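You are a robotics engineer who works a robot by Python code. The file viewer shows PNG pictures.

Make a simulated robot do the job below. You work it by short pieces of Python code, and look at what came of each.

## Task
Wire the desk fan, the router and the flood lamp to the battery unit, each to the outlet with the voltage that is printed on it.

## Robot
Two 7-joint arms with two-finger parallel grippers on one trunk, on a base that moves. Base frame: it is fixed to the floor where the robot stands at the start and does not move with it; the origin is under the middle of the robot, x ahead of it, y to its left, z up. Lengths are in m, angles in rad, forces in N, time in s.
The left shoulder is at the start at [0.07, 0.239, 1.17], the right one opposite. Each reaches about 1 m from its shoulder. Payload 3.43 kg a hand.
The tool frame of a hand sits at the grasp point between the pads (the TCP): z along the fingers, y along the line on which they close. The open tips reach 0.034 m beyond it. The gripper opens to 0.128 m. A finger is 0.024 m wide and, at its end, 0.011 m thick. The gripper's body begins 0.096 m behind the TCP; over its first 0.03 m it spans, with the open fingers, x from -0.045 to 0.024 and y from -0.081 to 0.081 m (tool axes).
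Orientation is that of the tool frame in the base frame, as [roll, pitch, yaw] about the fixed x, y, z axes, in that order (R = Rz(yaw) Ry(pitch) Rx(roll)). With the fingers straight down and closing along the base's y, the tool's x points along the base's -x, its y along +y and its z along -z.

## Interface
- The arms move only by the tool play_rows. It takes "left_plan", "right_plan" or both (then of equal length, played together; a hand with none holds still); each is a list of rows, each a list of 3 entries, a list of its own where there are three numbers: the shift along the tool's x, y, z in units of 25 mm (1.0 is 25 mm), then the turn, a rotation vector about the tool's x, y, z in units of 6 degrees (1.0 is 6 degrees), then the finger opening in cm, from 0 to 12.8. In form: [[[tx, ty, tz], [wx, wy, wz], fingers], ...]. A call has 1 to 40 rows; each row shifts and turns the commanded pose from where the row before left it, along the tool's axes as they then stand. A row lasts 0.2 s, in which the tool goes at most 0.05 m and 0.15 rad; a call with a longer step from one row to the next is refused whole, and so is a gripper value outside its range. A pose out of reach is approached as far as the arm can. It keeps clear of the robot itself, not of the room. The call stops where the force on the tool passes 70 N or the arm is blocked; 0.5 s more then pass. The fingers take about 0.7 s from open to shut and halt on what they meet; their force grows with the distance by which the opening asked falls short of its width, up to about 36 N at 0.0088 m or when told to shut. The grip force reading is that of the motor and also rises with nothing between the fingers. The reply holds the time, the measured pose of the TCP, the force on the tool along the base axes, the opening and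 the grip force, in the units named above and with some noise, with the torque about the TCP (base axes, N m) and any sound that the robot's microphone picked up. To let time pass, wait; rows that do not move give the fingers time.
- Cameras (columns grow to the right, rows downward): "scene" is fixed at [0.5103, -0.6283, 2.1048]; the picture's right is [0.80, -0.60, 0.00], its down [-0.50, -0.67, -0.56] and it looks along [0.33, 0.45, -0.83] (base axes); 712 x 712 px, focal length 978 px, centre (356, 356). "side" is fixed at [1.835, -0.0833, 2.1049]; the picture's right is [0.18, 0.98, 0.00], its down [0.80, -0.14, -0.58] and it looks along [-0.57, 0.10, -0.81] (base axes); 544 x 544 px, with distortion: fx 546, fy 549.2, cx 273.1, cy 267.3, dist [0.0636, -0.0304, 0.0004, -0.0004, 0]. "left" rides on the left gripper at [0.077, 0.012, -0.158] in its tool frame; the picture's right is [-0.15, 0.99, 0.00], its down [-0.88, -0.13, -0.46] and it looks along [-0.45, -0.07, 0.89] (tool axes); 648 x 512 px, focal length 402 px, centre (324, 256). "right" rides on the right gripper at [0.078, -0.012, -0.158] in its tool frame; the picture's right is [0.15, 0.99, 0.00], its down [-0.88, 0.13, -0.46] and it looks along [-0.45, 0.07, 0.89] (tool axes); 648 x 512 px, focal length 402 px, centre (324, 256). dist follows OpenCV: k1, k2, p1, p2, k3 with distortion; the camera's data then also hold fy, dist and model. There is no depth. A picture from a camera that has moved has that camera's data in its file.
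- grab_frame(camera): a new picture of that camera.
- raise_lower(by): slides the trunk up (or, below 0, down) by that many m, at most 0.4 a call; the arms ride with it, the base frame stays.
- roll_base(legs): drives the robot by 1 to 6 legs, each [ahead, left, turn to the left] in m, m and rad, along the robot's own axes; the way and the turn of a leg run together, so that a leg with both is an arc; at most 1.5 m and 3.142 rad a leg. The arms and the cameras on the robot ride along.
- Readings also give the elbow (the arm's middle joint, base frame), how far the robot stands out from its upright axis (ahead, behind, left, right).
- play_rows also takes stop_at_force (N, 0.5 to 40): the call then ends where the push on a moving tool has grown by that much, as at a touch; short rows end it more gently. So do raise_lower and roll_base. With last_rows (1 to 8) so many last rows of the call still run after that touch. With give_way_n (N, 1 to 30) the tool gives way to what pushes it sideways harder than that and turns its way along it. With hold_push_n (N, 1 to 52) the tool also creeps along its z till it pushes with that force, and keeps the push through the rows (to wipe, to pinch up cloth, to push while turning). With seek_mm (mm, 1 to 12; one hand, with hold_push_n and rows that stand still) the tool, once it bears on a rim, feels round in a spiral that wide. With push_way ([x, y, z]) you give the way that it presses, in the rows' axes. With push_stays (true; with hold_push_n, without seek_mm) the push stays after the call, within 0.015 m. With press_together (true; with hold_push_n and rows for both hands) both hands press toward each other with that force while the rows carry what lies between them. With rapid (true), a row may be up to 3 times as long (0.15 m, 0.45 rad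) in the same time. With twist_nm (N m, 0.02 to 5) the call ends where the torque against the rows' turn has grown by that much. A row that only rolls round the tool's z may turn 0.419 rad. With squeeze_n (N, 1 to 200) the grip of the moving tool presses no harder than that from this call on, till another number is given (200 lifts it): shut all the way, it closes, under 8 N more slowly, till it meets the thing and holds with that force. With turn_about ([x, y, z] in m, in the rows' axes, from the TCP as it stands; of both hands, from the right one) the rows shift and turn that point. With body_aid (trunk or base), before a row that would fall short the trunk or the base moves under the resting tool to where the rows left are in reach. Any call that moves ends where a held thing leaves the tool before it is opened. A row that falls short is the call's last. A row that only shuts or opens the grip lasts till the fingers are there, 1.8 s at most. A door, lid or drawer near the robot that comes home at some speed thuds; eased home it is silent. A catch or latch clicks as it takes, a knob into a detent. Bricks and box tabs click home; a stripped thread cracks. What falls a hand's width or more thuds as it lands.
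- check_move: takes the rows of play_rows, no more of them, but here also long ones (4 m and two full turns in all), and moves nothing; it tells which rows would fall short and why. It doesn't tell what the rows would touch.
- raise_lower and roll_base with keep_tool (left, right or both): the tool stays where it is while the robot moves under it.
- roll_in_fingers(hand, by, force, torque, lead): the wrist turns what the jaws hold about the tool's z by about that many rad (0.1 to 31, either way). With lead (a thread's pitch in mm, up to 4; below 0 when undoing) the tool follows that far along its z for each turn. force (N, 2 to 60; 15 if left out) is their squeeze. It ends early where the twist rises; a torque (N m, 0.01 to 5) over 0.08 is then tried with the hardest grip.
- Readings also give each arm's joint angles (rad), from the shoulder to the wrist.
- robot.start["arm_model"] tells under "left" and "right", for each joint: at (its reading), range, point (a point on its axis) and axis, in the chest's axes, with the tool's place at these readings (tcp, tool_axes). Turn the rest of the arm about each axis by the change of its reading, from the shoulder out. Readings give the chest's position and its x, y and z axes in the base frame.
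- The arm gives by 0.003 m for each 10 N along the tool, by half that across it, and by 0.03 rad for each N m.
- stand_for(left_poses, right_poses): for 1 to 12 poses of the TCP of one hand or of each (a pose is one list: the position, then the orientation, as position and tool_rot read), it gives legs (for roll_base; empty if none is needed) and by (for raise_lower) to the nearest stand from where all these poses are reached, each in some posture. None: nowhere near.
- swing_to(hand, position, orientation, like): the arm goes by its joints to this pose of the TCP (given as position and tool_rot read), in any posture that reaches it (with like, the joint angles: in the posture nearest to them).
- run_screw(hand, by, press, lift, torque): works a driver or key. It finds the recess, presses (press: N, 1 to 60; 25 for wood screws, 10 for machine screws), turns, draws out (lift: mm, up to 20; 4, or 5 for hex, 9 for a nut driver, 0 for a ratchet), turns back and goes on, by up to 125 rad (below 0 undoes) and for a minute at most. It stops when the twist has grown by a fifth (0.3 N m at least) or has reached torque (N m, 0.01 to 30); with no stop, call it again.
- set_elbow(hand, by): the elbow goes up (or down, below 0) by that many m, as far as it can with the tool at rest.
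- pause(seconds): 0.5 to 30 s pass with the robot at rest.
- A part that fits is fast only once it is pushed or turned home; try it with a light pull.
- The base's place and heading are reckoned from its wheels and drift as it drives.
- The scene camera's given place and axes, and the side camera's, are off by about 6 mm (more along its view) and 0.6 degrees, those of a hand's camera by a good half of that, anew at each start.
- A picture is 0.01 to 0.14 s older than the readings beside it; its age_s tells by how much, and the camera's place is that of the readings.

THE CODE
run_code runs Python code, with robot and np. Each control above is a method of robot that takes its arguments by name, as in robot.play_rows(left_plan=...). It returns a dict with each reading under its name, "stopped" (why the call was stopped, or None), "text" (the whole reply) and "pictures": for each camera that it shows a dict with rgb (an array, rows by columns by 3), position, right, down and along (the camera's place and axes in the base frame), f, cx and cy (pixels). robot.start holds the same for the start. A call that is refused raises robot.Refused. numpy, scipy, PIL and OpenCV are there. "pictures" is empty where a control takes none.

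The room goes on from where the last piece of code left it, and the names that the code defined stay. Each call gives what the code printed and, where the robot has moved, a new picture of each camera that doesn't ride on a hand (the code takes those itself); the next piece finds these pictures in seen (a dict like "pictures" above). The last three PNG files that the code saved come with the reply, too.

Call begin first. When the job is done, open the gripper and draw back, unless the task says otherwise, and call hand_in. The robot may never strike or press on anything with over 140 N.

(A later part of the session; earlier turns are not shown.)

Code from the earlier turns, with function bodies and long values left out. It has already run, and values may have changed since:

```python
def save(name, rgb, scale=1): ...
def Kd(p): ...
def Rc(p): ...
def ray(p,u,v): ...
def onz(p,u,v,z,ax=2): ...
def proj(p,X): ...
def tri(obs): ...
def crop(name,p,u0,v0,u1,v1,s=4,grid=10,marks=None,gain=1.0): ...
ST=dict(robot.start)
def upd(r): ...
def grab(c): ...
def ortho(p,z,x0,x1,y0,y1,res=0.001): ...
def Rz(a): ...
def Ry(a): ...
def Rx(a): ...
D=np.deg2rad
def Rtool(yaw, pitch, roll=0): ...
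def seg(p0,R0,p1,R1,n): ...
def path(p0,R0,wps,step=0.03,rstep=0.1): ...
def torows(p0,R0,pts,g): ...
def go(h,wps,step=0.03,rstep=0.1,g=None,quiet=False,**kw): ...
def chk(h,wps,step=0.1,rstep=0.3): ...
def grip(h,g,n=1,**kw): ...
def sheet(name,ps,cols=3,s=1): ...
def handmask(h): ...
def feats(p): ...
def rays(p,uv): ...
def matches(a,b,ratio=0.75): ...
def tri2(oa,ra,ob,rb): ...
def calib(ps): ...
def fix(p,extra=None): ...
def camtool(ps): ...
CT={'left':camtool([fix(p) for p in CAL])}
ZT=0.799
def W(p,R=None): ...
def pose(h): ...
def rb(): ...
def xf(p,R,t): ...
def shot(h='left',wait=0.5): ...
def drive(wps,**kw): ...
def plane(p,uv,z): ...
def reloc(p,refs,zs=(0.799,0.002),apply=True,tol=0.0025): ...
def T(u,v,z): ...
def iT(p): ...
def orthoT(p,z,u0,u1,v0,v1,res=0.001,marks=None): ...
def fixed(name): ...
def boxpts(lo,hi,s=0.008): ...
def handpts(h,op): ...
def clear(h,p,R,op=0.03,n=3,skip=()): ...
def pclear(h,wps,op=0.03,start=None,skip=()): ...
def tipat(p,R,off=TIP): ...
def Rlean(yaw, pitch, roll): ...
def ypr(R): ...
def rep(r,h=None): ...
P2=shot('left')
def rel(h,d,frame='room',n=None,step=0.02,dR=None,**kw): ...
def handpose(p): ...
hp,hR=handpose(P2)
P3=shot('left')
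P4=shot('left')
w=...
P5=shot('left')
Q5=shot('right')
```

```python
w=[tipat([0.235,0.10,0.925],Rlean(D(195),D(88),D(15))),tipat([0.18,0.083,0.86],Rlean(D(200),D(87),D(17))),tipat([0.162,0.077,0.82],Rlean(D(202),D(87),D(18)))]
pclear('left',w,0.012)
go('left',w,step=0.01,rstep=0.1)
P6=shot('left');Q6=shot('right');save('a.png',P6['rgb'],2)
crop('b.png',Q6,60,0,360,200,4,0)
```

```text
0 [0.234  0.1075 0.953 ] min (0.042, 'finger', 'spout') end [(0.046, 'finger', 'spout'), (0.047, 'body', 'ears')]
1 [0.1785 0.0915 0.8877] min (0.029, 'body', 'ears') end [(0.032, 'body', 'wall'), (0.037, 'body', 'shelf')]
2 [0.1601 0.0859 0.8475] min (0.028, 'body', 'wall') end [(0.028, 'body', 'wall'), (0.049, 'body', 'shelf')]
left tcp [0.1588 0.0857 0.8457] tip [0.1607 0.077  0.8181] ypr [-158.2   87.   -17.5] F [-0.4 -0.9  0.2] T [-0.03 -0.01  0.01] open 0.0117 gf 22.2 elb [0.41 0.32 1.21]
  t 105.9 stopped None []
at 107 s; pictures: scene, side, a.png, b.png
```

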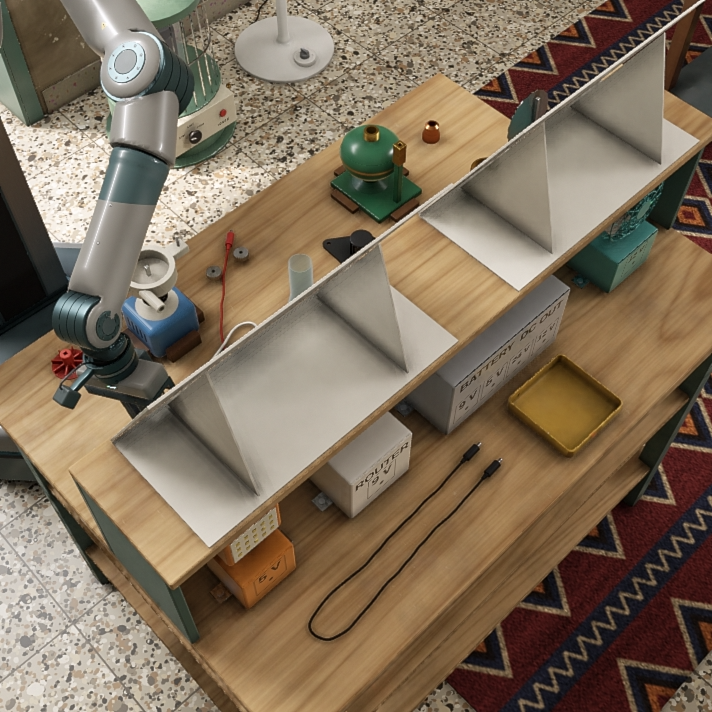

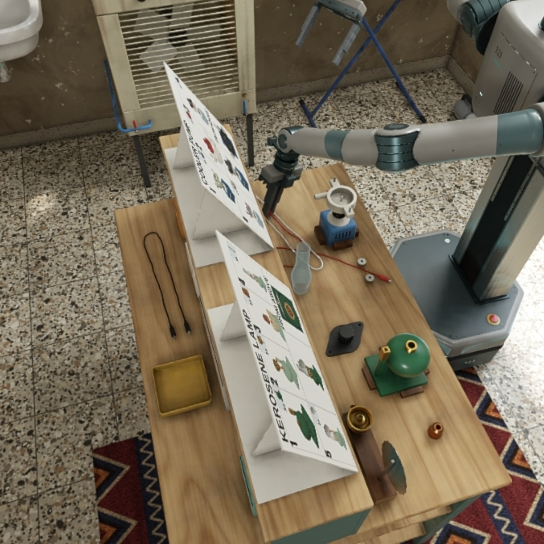

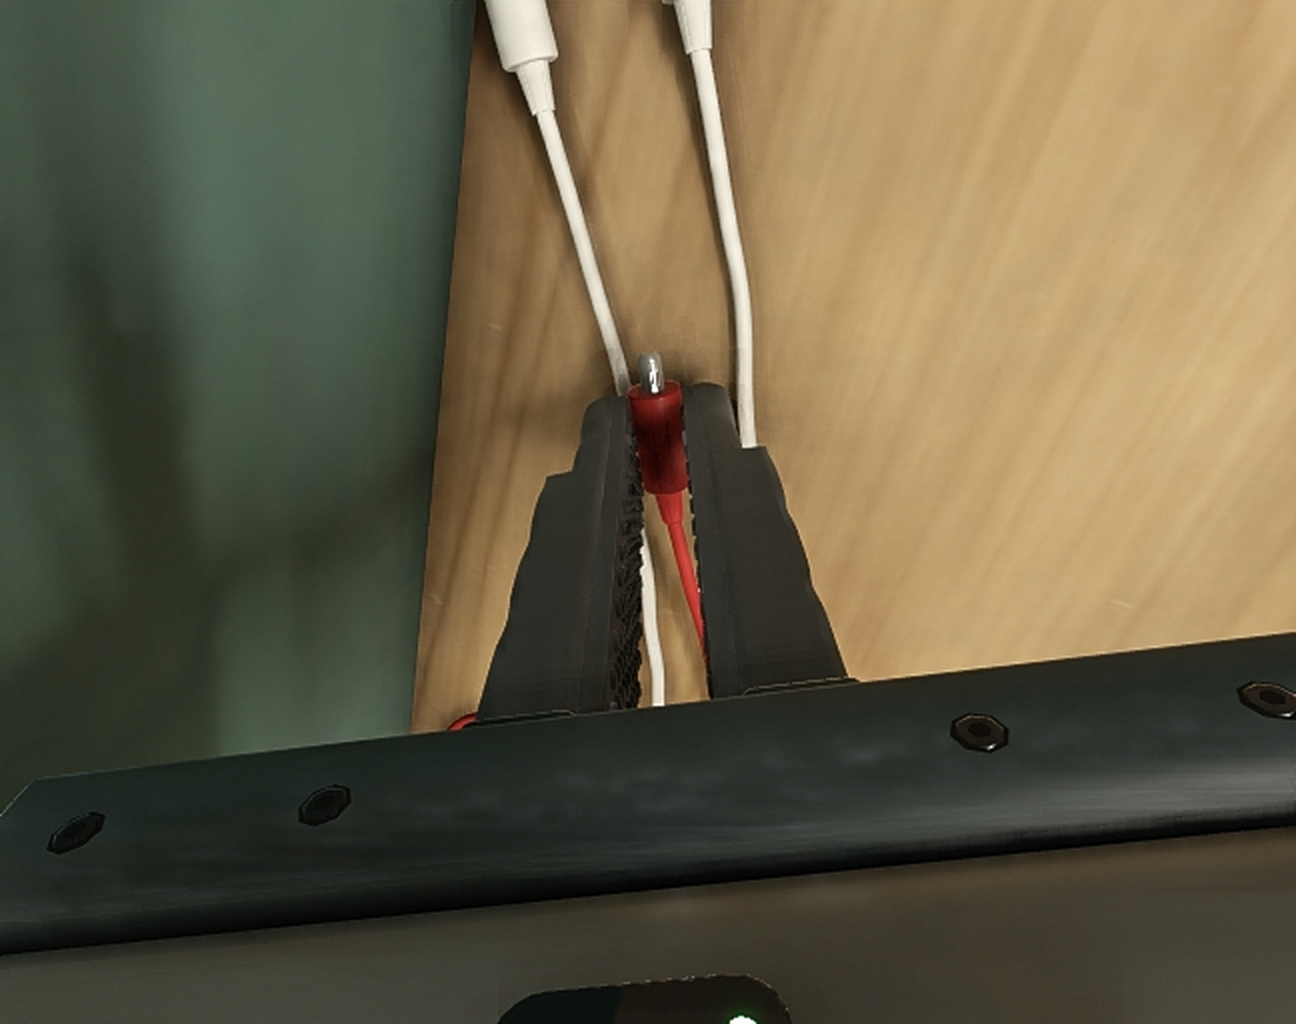

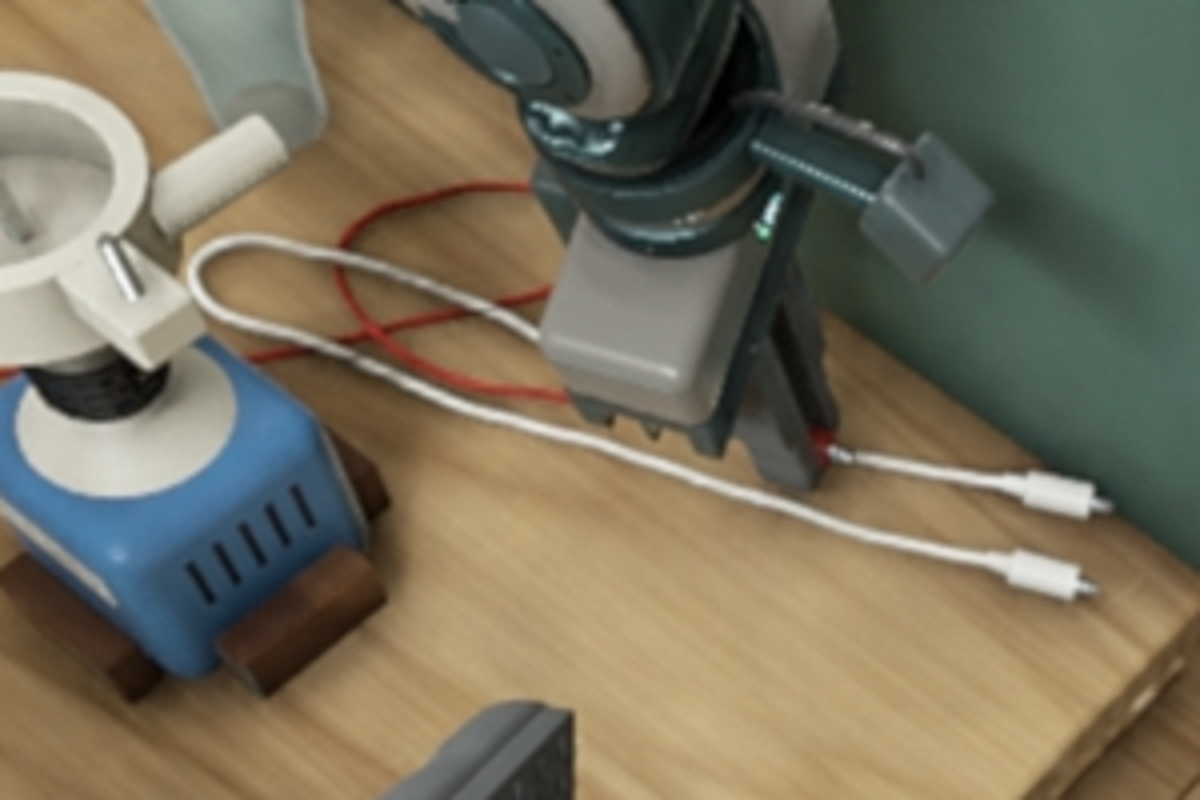

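```python
rel('left',[0,0.003,-0.007],step=0.002,stop_at_force=3)
grip('left',2.0)
w=[tipat([0.162,0.095,0.86],Rlean(D(202),D(87),D(18))),tipat([0.15,0.12,0.98],Rlean(D(202),D(87),D(15))),tipat([0.22,0.20,1.06],Rtool(D(240),D(75)))]
pclear('left',w,0.02)
go('left',w,step=0.025,rstep=0.1)
P7=shot('left');Q7=shot('right');save('a.png',P7['rgb'],2)
crop('b.png',Q7,60,0,360,200,4,0)
```

```text
left tcp [0.1595 0.0891 0.8416] tip [0.1615 0.0804 0.814 ] ypr [-158.2   87.   -17.7] F [ 1.  -0.8  1.6] T [-0.04 -0.01  0.01] open 0.0117 gf 22.1 elb [0.41 0.32 1.21]
  t 108.5 stopped stopped in row 4 (left hand): the force on the tool changed by as much as was asked; the commanded pose now lies on the row's line, as far along as the tool got ["stopped in row 4 (left hand): the force on the tool changed by as much as was asked; the commanded pose now lies on the row's line, as far along as the tool got"]
left tcp [0.1613 0.0892 0.8419] tip [0.1632 0.0805 0.8143] ypr [-158.2   87.   -17.7] F [ 0.3 -0.1  2.6] T [ 0.05 -0.04  0.  ] open 0.0199 gf 0.1 elb [0.41 0.32 1.21]
  t 109.3 stopped None []
0 [0.1601 0.1039 0.8875] min (0.036, 'body', 'wall') end [(0.046, 'body', 'wall'), (0.05, 'body', 'shelf')]
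1 [0.1486 0.1275 1.008 ] min (0.049, 'body', 'wall') end [(0.078, 'body', 'card0'), (0.089, 'finger', 'wall')]
2 [0.2238 0.2065 1.088 ] min (0.069, 'finger', 'ears') end [(0.075, 'finger', 'ears'), (0.089, 'finger', 'bowl')]
left tcp [0.2216 0.2078 1.0872] tip [0.2178 0.2013 1.0592] ypr [-119.8   74.8    0.2] F [ 1.4 -0.7 -0.4] T [-0.02 -0.02  0.  ] open 0.0197 gf 0.0 elb [0.59 0.34 1.39]
  t 113.0 stopped None []
at 114 s; pictures: scene, side, a.png, b.png
```

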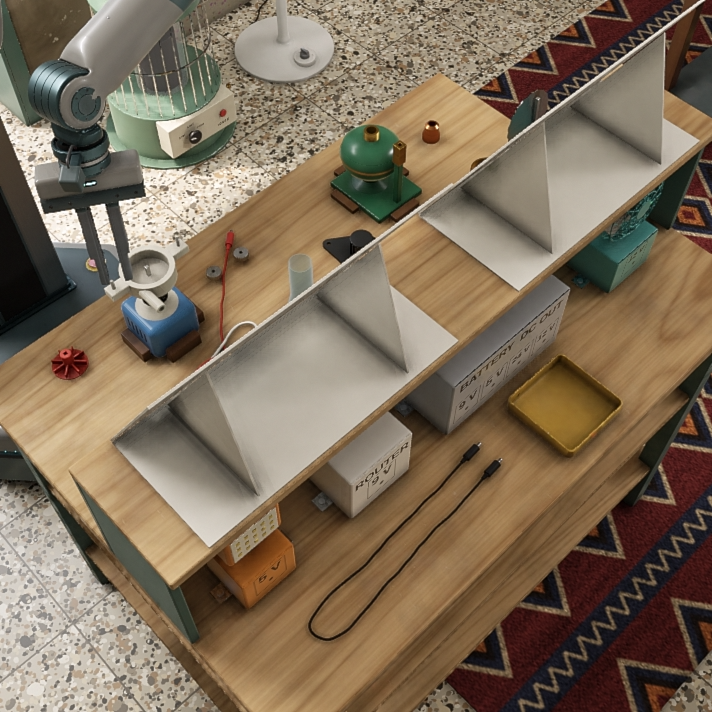

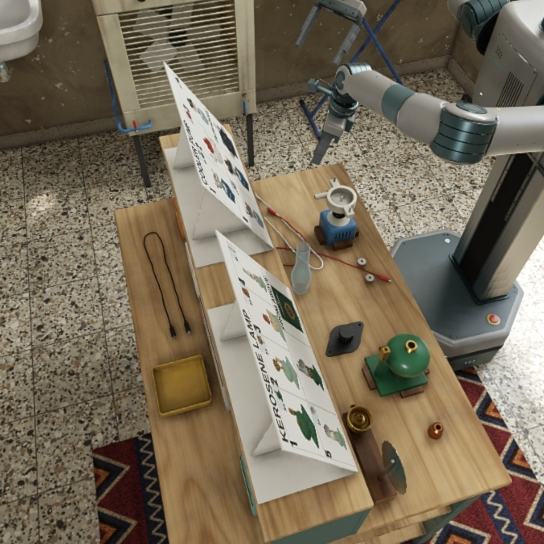

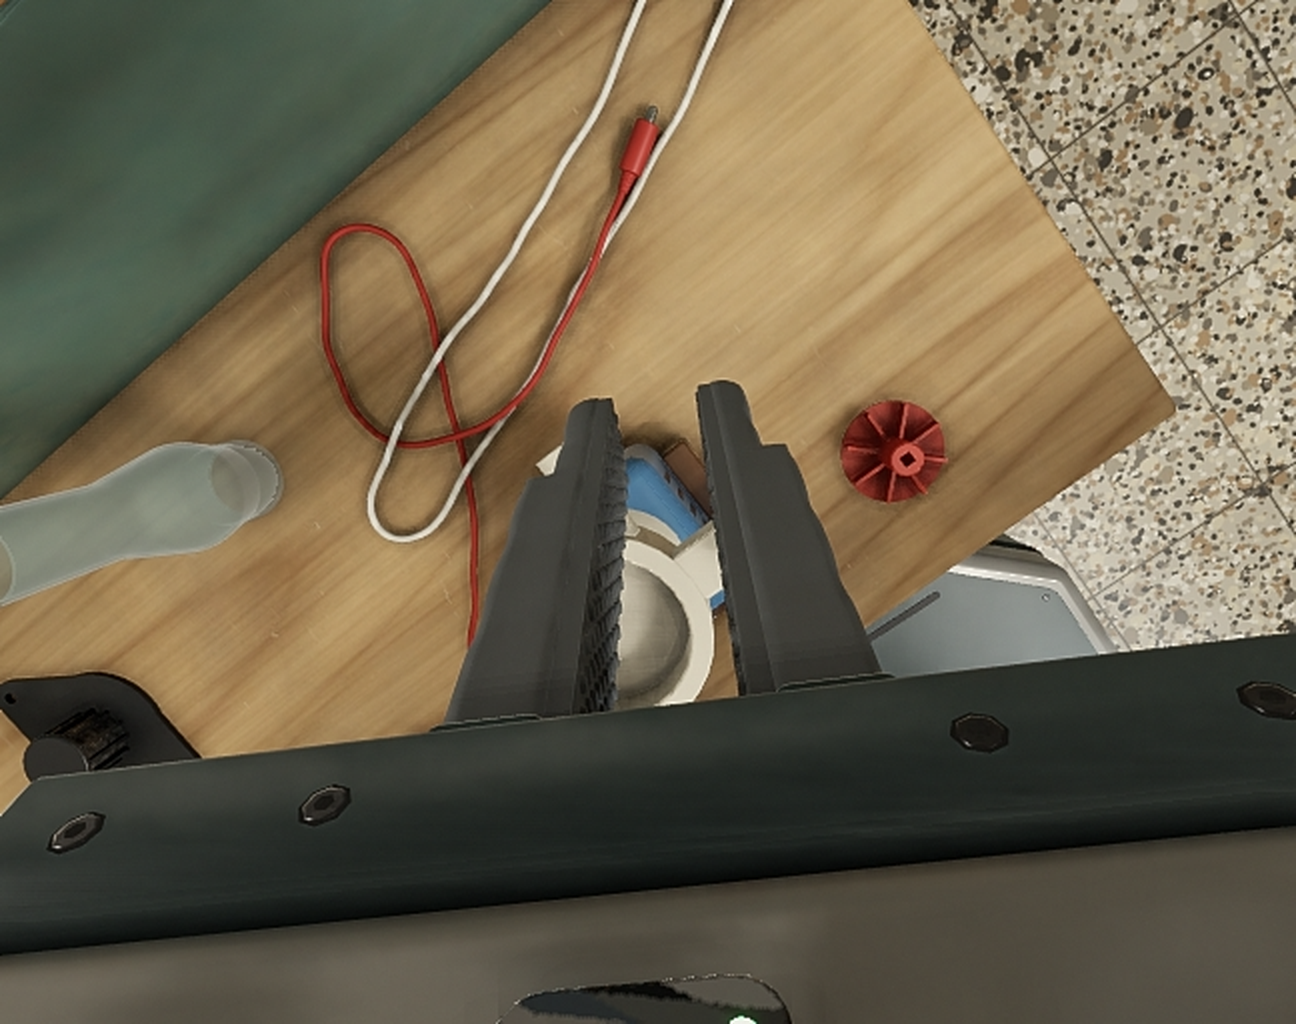

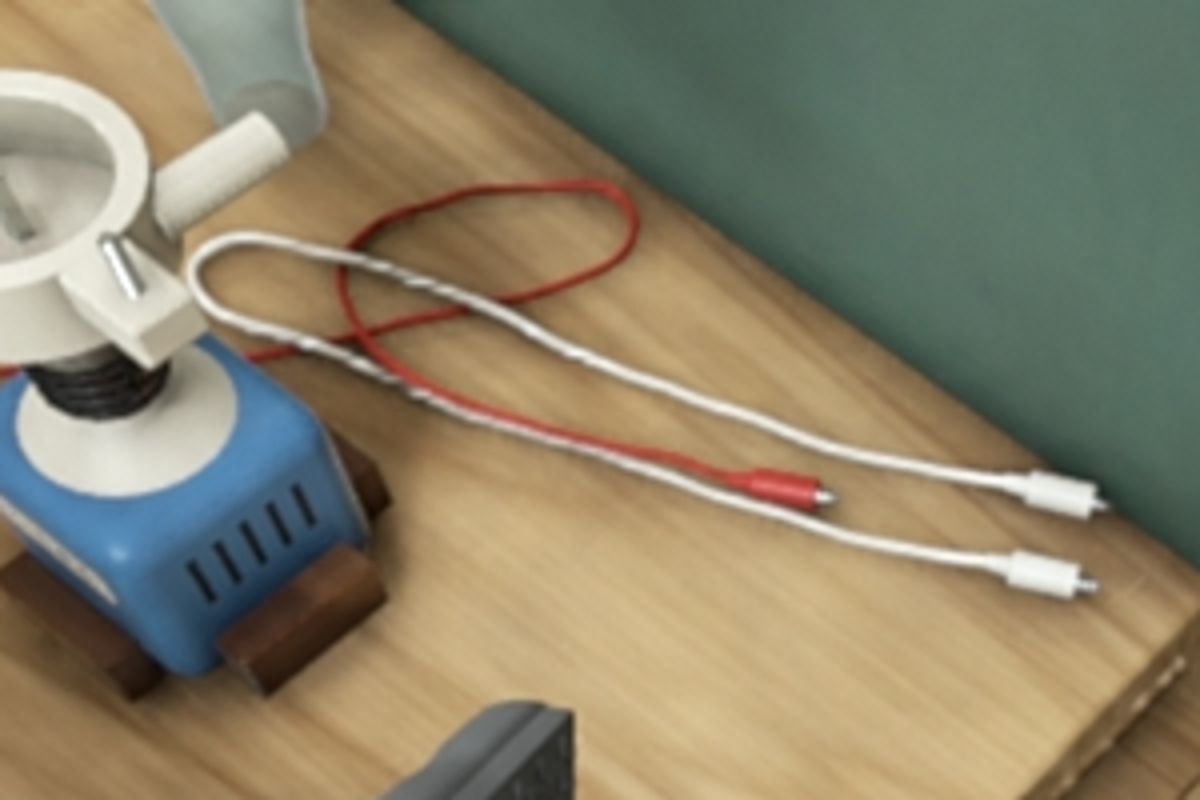

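```python
w=[tipat([0.42,0.30,1.10],Rtool(D(200),D(88))),tipat([0.50,0.34,1.06],Rtool(D(110),D(90))),tipat([0.489,0.328,0.98],Rtool(D(43),D(90)))]
pclear('left',w,0.026)
go('left',w,step=0.035,rstep=0.14,g=2.6)
print(ST['right_joint angles'])
for yaw,pit in [(225,60),(230,60),(235,60),(230,55),(235,50),(240,50)]:
    print(yaw,pit,clear('right',*tipat([0.052,0.05,0.808],Rtool(D(yaw),D(pit))),0.03))
w=[tipat([-0.05,0.28,1.08],Rtool(D(-95),D(55))),tipat([0.06,0.13,0.98],Rtool(D(230),D(60))),tipat([0.055,0.06,0.86],Rtool(D(230),D(60))),tipat([0.052,0.05,0.808],Rtool(D(230),D(60)))]
pclear('right',w,0.03);chk('right',w)
```

```text
0 [0.421  0.3003 1.129 ] min (0.073, 'finger', 'ears') end [(0.124, 'finger', 'ears'), (0.149, 'finger', 'bowl')]
1 [0.5   0.34  1.089] min (0.122, 'finger', 'ears') end [(0.147, 'finger', 'ears'), (0.176, 'finger', 'bowl')]
2 [0.489 0.328 1.009] min (0.119, 'finger', 'ears') end [(0.12, 'finger', 'ears'), (0.143, 'finger', 'pumpbase')]
left tcp [0.4897 0.3268 1.0104] tip [0.4899 0.3268 0.9814] ypr [43.1 89.7  0.2] F [0.3 0.2 0.5] T [-0.02 -0.01 -0.04] open 0.0258 gf 0.1 elb [0.81 0.44 1.29]
  t 120.0 stopped None []
[2.82, 1.597, -2.581, 2.33, 1.573, -0.918, -2.953]
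225 60 [(0.011, 'cam', 'wall'), (0.015, 'body', 'wall'), (0.015, 'finger', 'wall')]
230 60 [(0.013, 'cam', 'wall'), (0.016, 'finger', 'wall'), (0.019, 'cam', 'shelf')]
235 60 [(0.015, 'cam', 'wall'), (0.018, 'finger', 'wall'), (0.022, 'cam', 'shelf')]
230 55 [(0.017, 'finger', 'wall'), (0.026, 'cam', 'wall'), (0.031, 'body', 'wall')]
235 50 [(0.018, 'finger', 'wall'), (0.033, 'wrist', 'ears'), (0.044, 'cam', 'wall')]
240 50 [(0.019, 'finger', 'wall'), (0.04, 'wrist', 'ears'), (0.046, 'finger', 'side1')]
0 [-0.0486  0.2966  1.1038] min (0.259, 'finger', 'ears') end [(0.259, 'finger', 'ears'), (0.261, 'finger', 'shelf')]
1 [0.0693 0.1411 1.0051] min (0.096, 'finger', 'wall') end [(0.096, 'finger', 'wall'), (0.105, 'finger', 'shelf')]
2 [0.0643 0.0711 0.8851] min (0.025, 'cam', 'shelf') end [(0.025, 'cam', 'shelf'), (0.026, 'finger', 'wall')]
3 [0.0613 0.0611 0.8331] min (0.013, 'cam', 'wall') end [(0.013, 'cam', 'wall'), (0.016, 'finger', 'wall')]
9 rows: every row is in reach
at 120 s; pictures: scene, side
```

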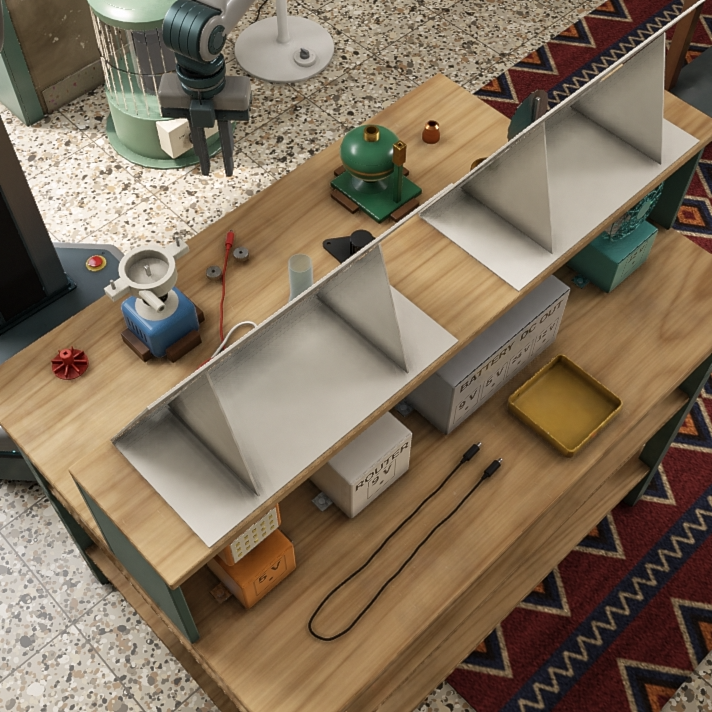

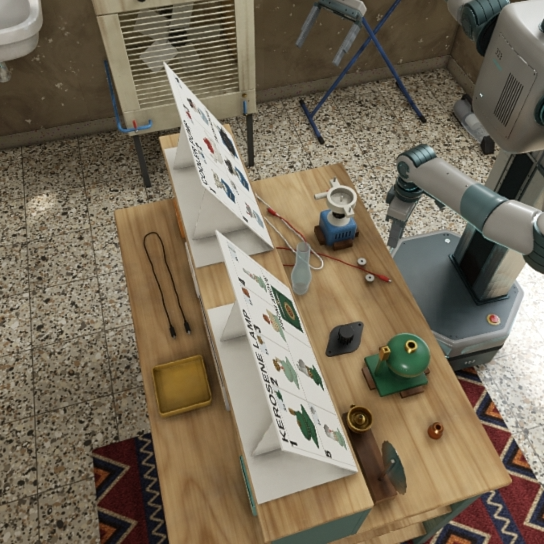

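```python
CORNER=np.array([-0.012,0,0.034])
Rw=Rtool(D(230),D(54))
w=[tipat([-0.05,0.28,1.08],Rtool(D(-95),D(55))),tipat([0.04,0.12,0.98],Rw),tipat([0.055,0.06,0.85],Rw,CORNER)]
pclear('right',w,0.03)
r=go('right',w,g=3.0,step=0.025,rstep=0.12);print(r['right_joint angles'])
Q8=shot('right');save('a.png',Q8['rgb'],2)
ortho(Q8,ZT+0.006,0.0,0.16,-0.01,0.12,0.00015).save('b.png')
hp,hR=handpose(Q8);print(hp+hR@CORNER,ypr(hR))
```

```text
0 [-0.0486  0.2966  1.1038] min (0.259, 'finger', 'ears') end [(0.259, 'finger', 'ears'), (0.261, 'finger', 'shelf')]
1 [0.051  0.1331 1.0035] min (0.087, 'finger', 'wall') end [(0.087, 'finger', 'wall'), (0.096, 'finger', 'shelf')]
2 [0.0616 0.0679 0.8846] min (0.021, 'finger', 'wall') end [(0.021, 'finger', 'wall'), (0.035, 'cam', 'shelf')]
right tcp [0.0616 0.0655 0.8846] tip [0.0507 0.0525 0.8611] ypr [-130.1   54.2    0.1] F [0.5 0.2 0.4] T [-0.03  0.02  0.03] open 0.03 gf 0.1 elb [-0.08  0.34  1.24]
  t 124.8 stopped None []
[1.595, 0.269, -2.133, 1.414, 1.045, -1.251, -1.1]
[0.0559 0.0582 0.8497] [-129.9   54.2   -0.1]
at 125 s; pictures: scene, side, a.png, b.png
```

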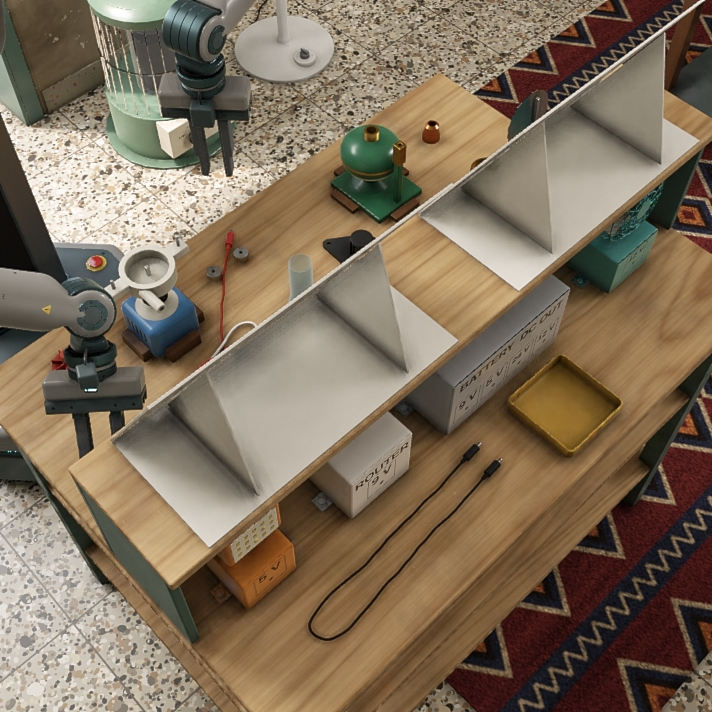

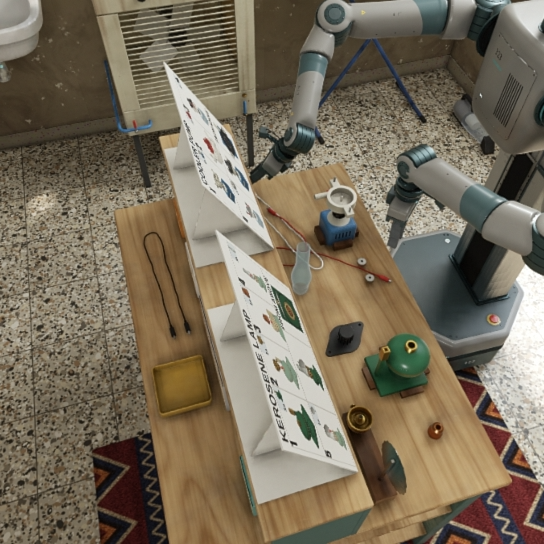

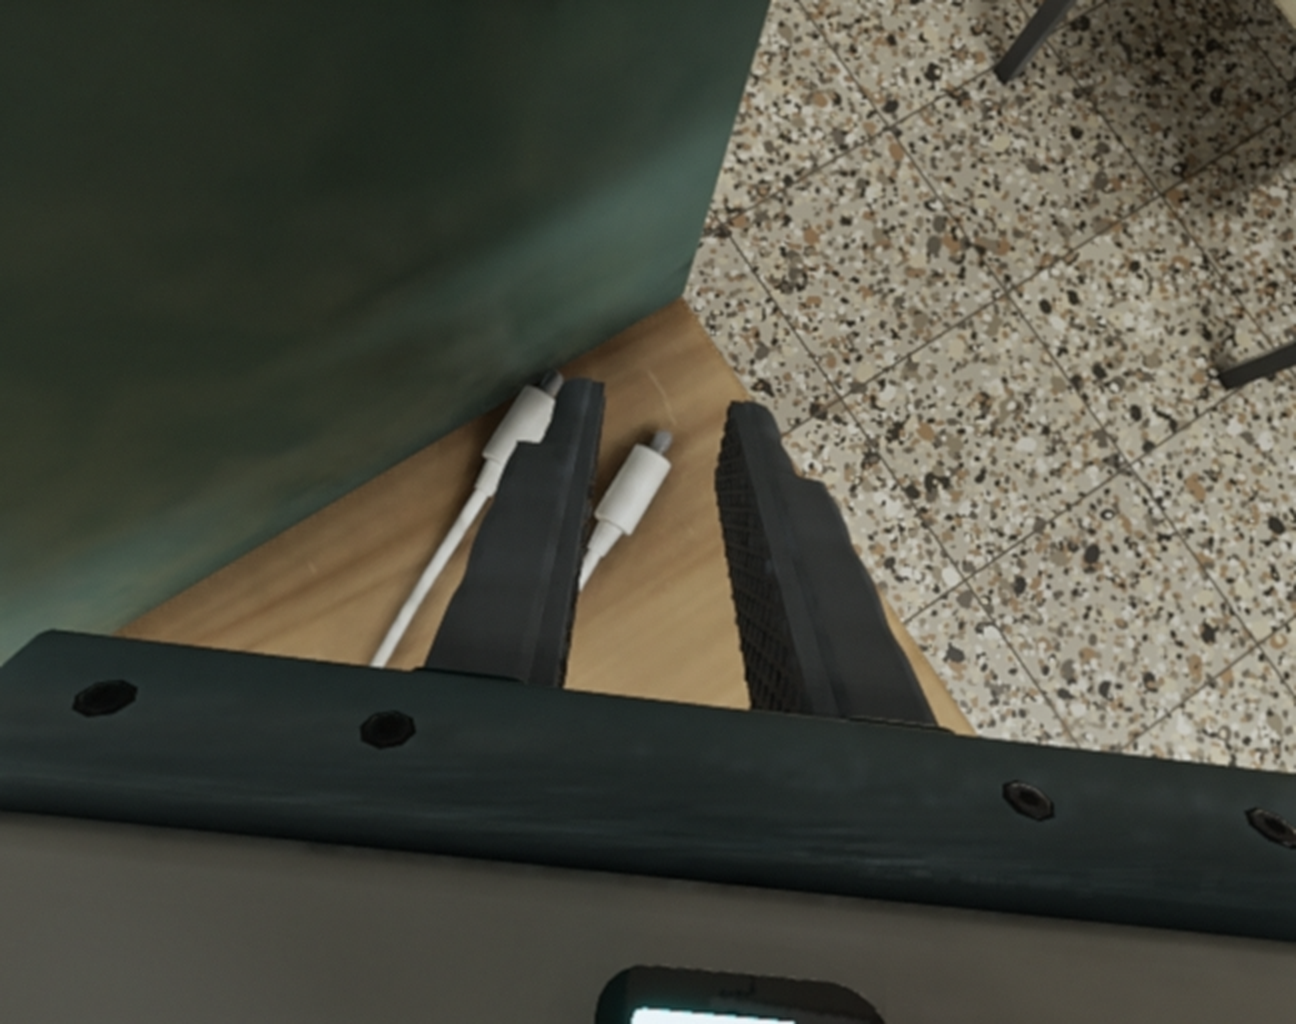

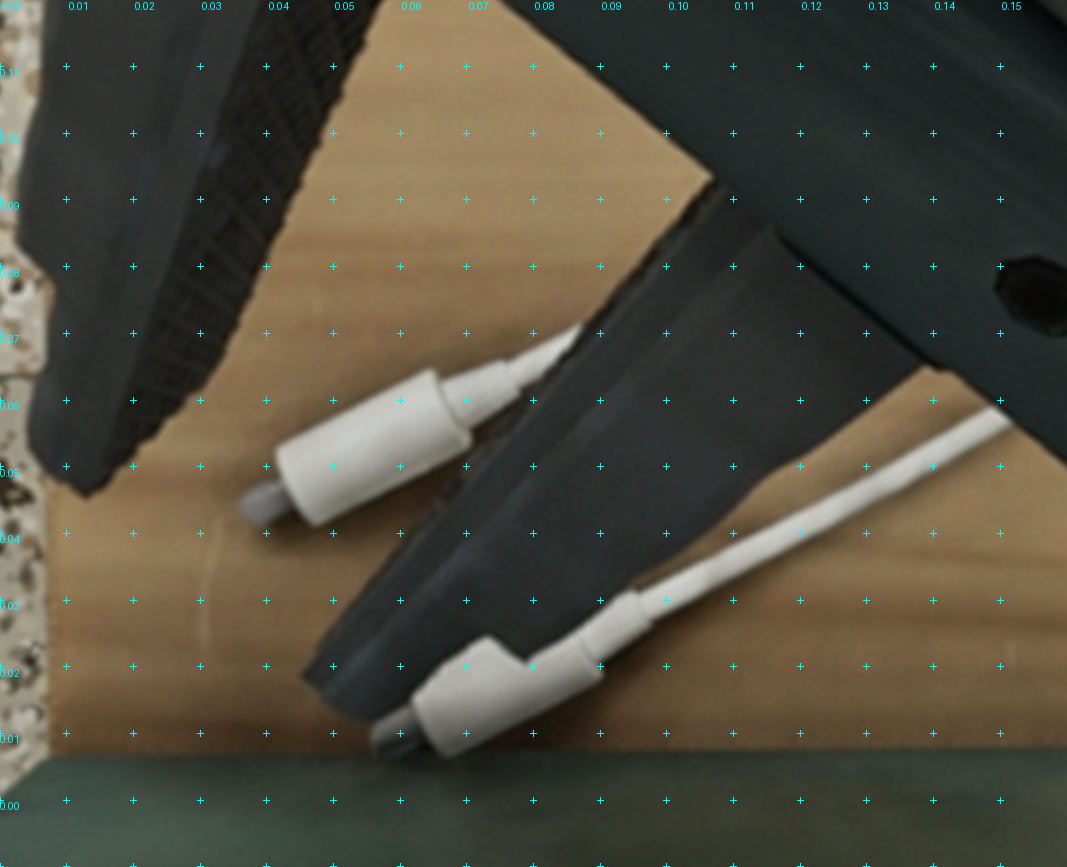

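```python
c=hp+hR@CORNER
rel('right',[0.058-c[0],0.055-c[1],0.812-c[2]],step=0.012)
r=rel('right',[0,0,-0.02],step=0.002,stop_at_force=3)
p,R=pose('right');print('corner',p+R@CORNER)
rel('right',[0,0,0.0007],quiet=True)
grip('right',0.0,squeeze_n=25)
Q9=shot('right');save('a.png',Q9['rgb'][100:380,180:480],4)
```

```text
right tcp [0.0643 0.0627 0.8443] tip [0.0534 0.0497 0.8208] ypr [-129.9   54.1    0.1] F [-0.5  0.3 -0.1] T [ 0.02 -0.01  0.01] open 0.03 gf 0.0 elb [-0.07  0.33  1.22]
  t 126.6 stopped None []
right tcp [0.0639 0.0639 0.8326] tip [0.0529 0.0509 0.8092] ypr [-130.   54.    0.] F [-0.3 -0.3  1.3] T [-0.02  0.01 -0.02] open 0.0301 gf 0.1 elb [-0.07  0.33  1.21]
  t 128.9 stopped stopped in row 9 (right hand): the force on the tool changed by as much as was asked; the commanded pose now lies on the row's line, as far along as the tool got ["stopped in row 9 (right hand): the force on the tool changed by as much as was asked; the commanded pose now lies on the row's line, as far along as the tool got"]
corner [0.0573 0.056  0.798 ]
right tcp [0.0639 0.0637 0.8331] tip [0.053  0.0506 0.8096] ypr [-130.    54.1   -0.3] F [-0.2  0.1 -0.2] T [ 0.01 -0.01  0.03] open 0.012 gf 21.9 elb [-0.07  0.34  1.21]
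  t 130.9 stopped None []
at 131 s; pictures: scene, side, a.png
```

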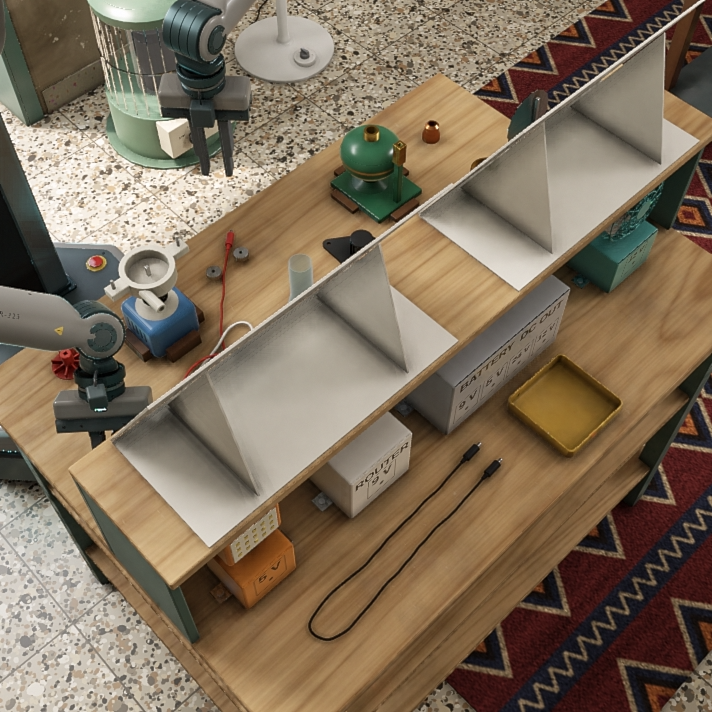

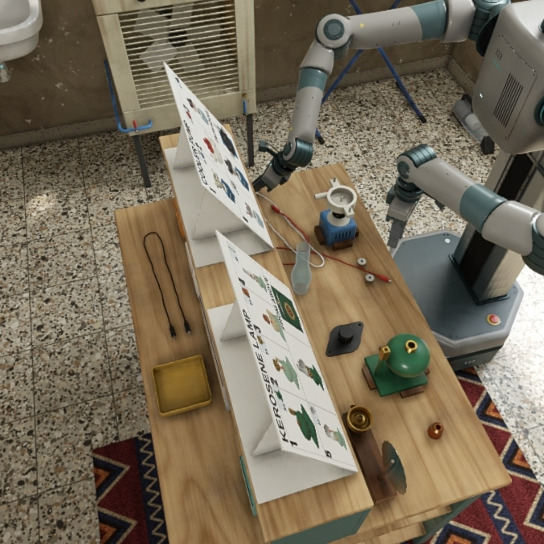

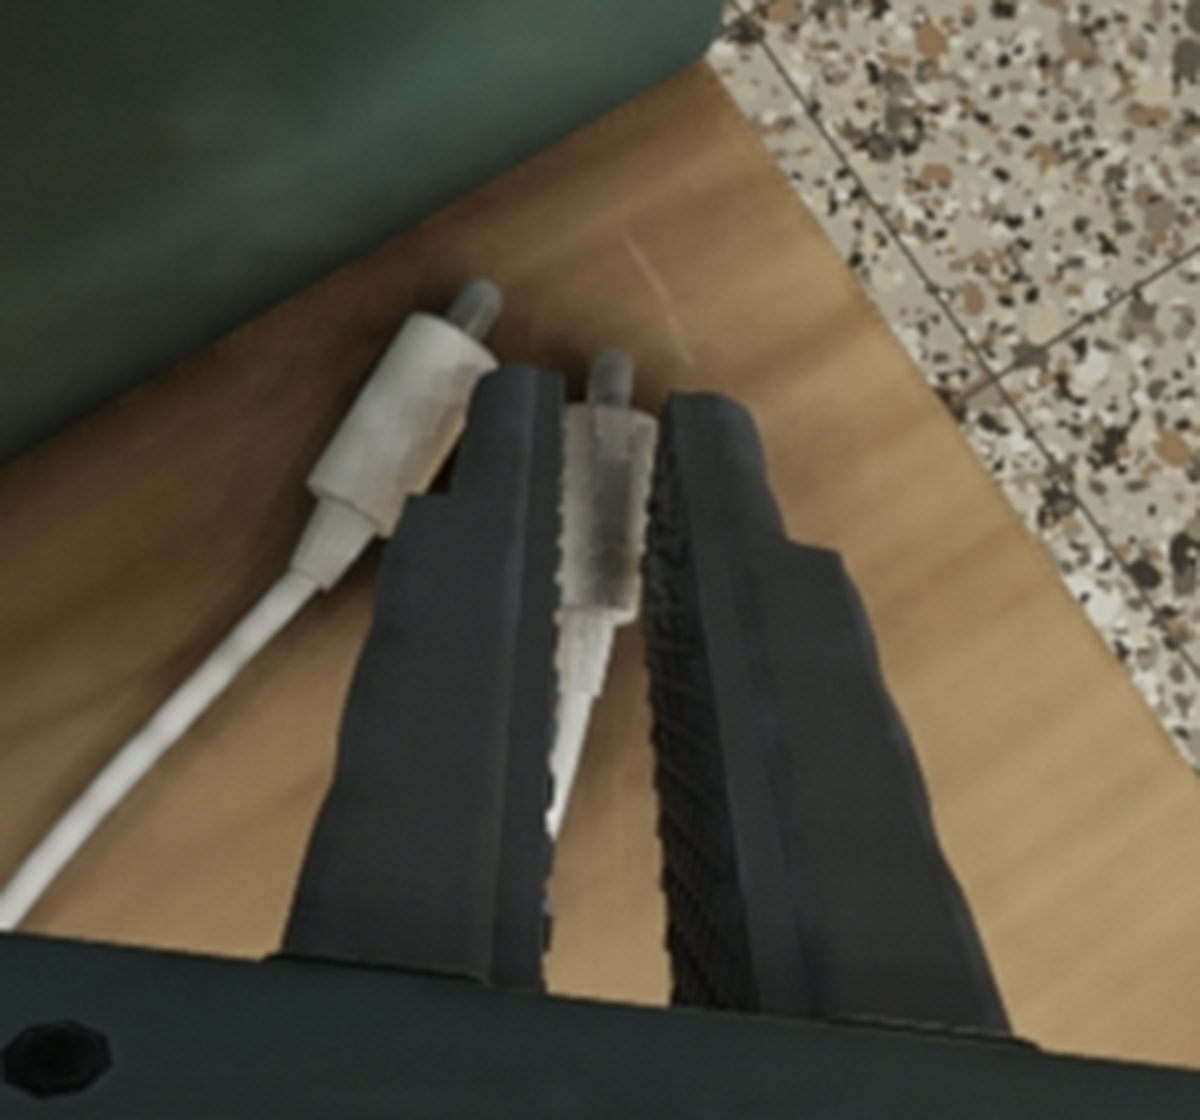

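```python
w=[tipat([0.058,0.06,0.815],Rw,CORNER),tipat([0.045,0.12,0.825],Rtool(D(215),D(65)),CORNER),tipat([0.05,0.17,0.84],Rtool(D(195),D(78)),CORNER)]
pclear('right',w,0.012)
r=go('right',w,step=0.008,rstep=0.08);print(r['right_joint angles'])
w=[tipat([0.47,0.30,1.05],Rtool(D(120),D(90))),tipat([0.40,0.20,1.06],Rtool(D(200),D(62)))]
pclear('left',w,0.026)
go('left',w,step=0.035,rstep=0.14,g=6)
P8=shot('left');save('a.png',P8['rgb'],2)
```

```text
0 [0.0646 0.0679 0.8496] min (0.027, 'finger', 'wall') end [(0.027, 'finger', 'wall'), (0.034, 'cam', 'wall')]
1 [0.0479 0.122  0.8609] min (0.042, 'cam', 'shelf') end [(0.059, 'body', 'wall'), (0.062, 'cam', 'shelf')]
2 [0.0455 0.1688 0.8758] min (0.064, 'body', 'wall') end [(0.083, 'body', 'wall'), (0.087, 'body', 'shelf')]
right tcp [0.0446 0.1695 0.8784] tip [0.0387 0.1681 0.85  ] ypr [-165.1   78.     0.3] F [0.3 0.5 0. ] T [ 0.01  0.03 -0.02] open 0.012 gf 22.3 elb [-0.15  0.36  1.23]
  t 135.6 stopped None []
[1.552, 0.452, -1.939, 1.531, 1.419, -1.358, -0.744]
0 [0.47  0.3   1.079] min (0.101, 'finger', 'ears') end [(0.105, 'finger', 'ears'), (0.134, 'finger', 'bowl')]
1 [0.4128 0.2047 1.0856] min (0.078, 'finger', 'ears') end [(0.078, 'finger', 'ears'), (0.095, 'finger', 'chimney')]
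left tcp [0.4118 0.2048 1.0862] tip [0.399  0.2003 1.0606] ypr [-160.2   62.     0.1] F [ 0.2 -0.3 -1.7] T [-0.01 -0.02  0.04] open 0.0598 gf 0.1 elb [0.8  0.43 1.31]
  t 140.4 stopped None []
at 141 s; pictures: scene, side, a.png
```

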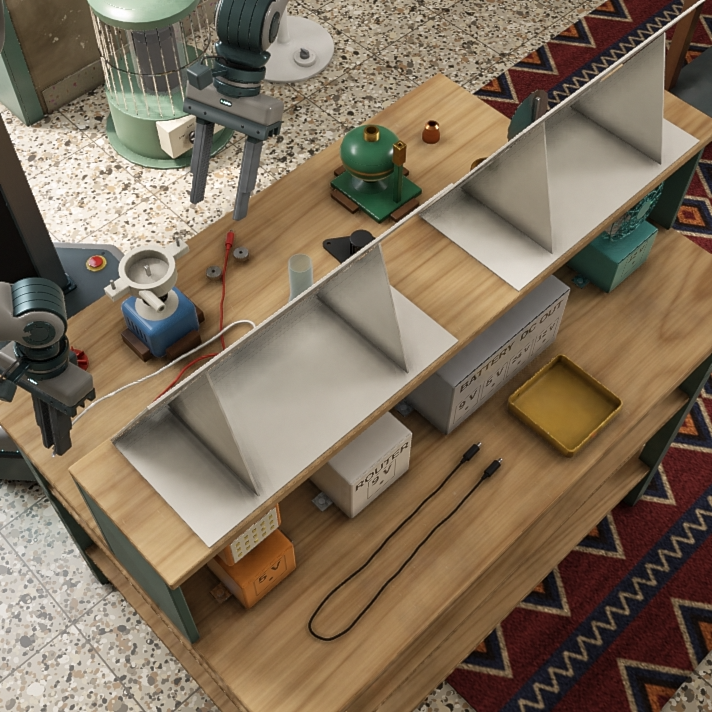

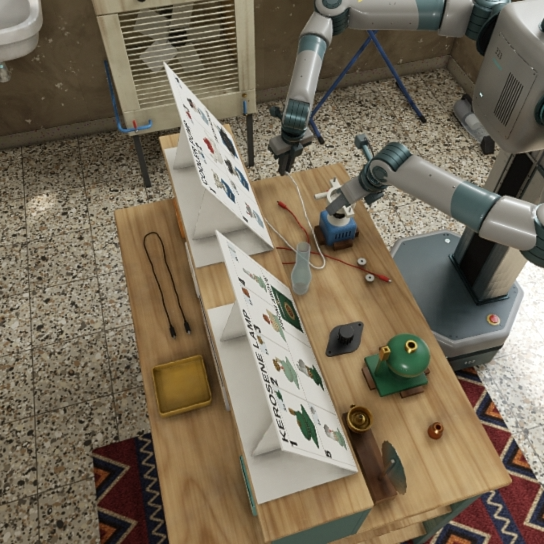

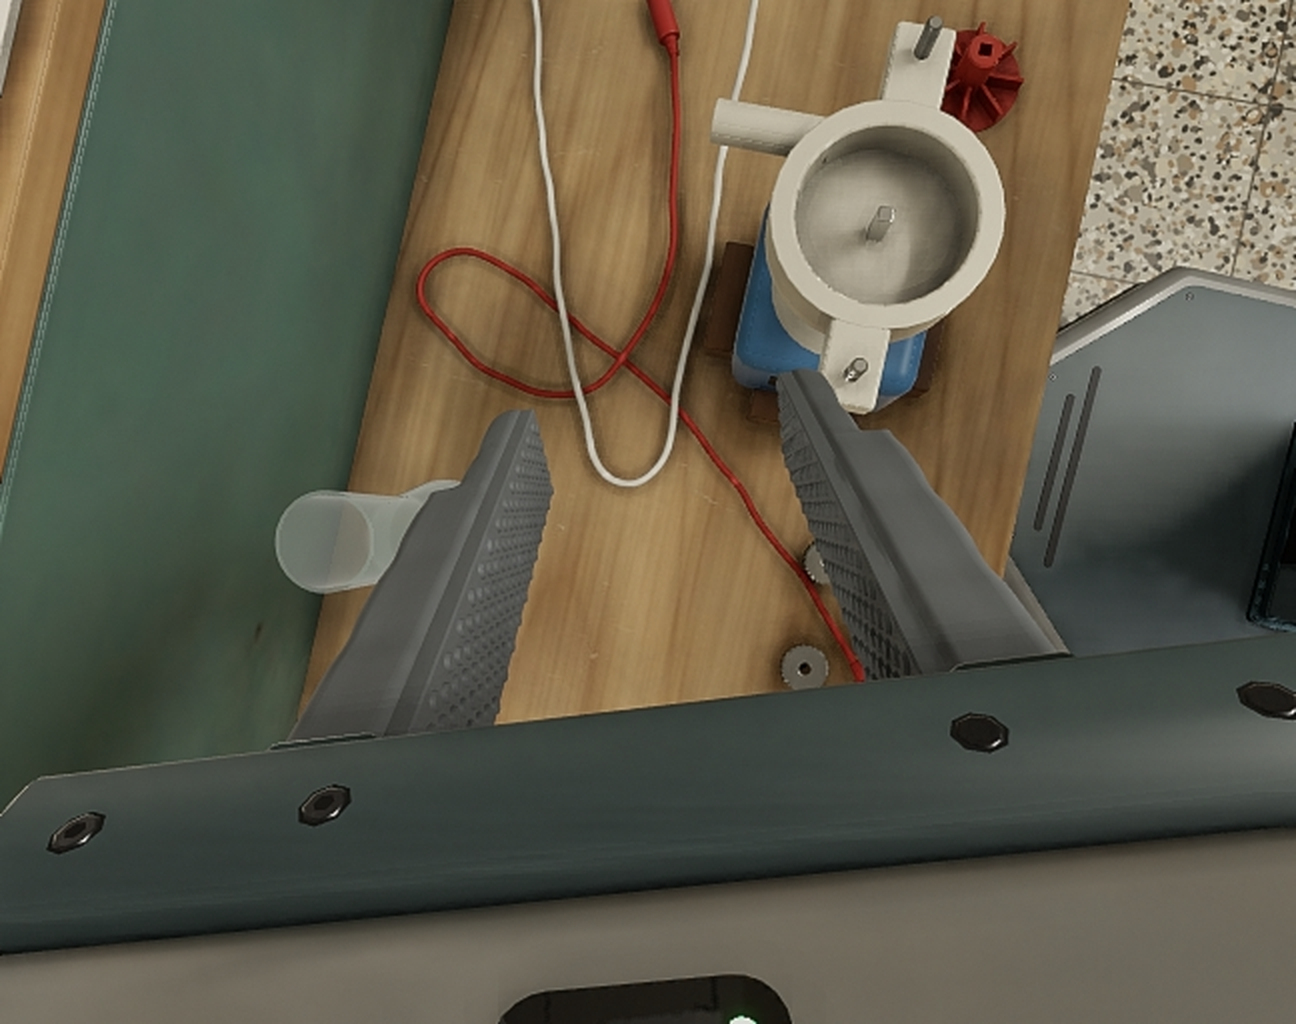

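```python
w=[tipat([0.58,0.27,1.10],Rtool(D(205),D(50)))]
pclear('left',w,0.06)
go('left',w,step=0.035,rstep=0.14)
w=[tipat([0.085,0.14,0.94],Rtool(D(200),D(78)),CORNER),tipat([0.16,0.13,1.03],Rtool(D(215),D(70)),CORNER),tipat([0.26,0.125,1.11],Rtool(D(240),D(55)),CORNER),tipat([0.31,0.12,1.19],Rtool(D(262),D(40)),CORNER)]
w2=[tipat([0.29,0.11,1.28],Rtool(D(268),D(30)),CORNER),tipat([0.21,0.10,1.39],Rtool(D(268),D(25)),CORNER),tipat([0.14,0.08,1.49],Rtool(D(268),D(20)),CORNER),tipat([0.10,0.07,1.57],Rtool(D(268),D(15)),CORNER),tipat([0.09,0.09,1.66],Rtool(D(268),D(10)),CORNER)]
pclear('right',w+w2,0.012);c=chk('right',w+w2)
if 'every row' in c['text']:
    r=go('right',w,step=0.014,rstep=0.08);print(r['right_joint angles'])
P9=shot('left');save('a.png',P9['rgb'],2)
```

```text
0 [0.5969 0.2779 1.1222] min (0.085, 'finger', 'ears') end [(0.163, 'finger', 'lampK'), (0.203, 'finger', 'chimney')]
left tcp [0.5958 0.2792 1.1211] tip [0.5789 0.2711 1.099 ] ypr [-154.7   49.7   -0.3] F [ 0.3  0.6 -0.2] T [-0.02  0.   -0.01] open 0.0598 gf 0.1 elb [0.92 0.62 1.26]
  t 142.5 stopped None []
0 [0.0806 0.1384 0.9758] min (0.059, 'body', 'shelf') end [(0.059, 'body', 'shelf'), (0.061, 'body', 'card0')]
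1 [0.1603 0.1302 1.0661] min (0.062, 'body', 'card0') end [(0.096, 'finger', 'shelf'), (0.096, 'finger', 'wall')]
2 [0.2648 0.1334 1.1447] min (0.095, 'finger', 'shelf') end [(0.104, 'finger', 'card0'), (0.118, 'finger', 'shelf')]
3 [0.3126 0.1382 1.221 ] min (0.111, 'finger', 'card0') end [(0.145, 'finger', 'card1'), (0.153, 'finger', 'card0')]
4 [0.2908 0.1334 1.3074] min (0.154, 'finger', 'card1') end [(0.185, 'finger', 'card2'), (0.185, 'finger', 'card3')]
5 [0.2109 0.1257 1.4152] min (0.191, 'finger', 'card3') end [(0.228, 'finger', 'card4'), (0.23, 'finger', 'card5')]
6 [0.141  0.1078 1.5129] min (0.233, 'finger', 'card4') end [(0.261, 'finger', 'card5'), (0.276, 'finger', 'card4')]
7 [0.101  0.0997 1.5904] min (0.27, 'finger', 'card5') end [(0.311, 'finger', 'card5'), (0.336, 'finger', 'card4')]
8 [0.0911 0.1214 1.6777] min (0.328, 'finger', 'card5') end [(0.396, 'finger', 'card5'), (0.425, 'finger', 'card4')]
15 rows: every row is in reach
right tcp [0.3116 0.1419 1.2198] tip [0.3086 0.1199 1.2011] ypr [-97.9  40.   -0. ] F [ 0.   0.3 -0.3] T [-0.02 -0.02  0.02] open 0.012 gf 21.5 elb [0.02 0.37 1.44]
  t 149.7 stopped None []
[2.063, 0.045, -1.84, 1.698, 1.171, -1.433, -1.332]
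at 150 s; pictures: scene, side, a.png
```

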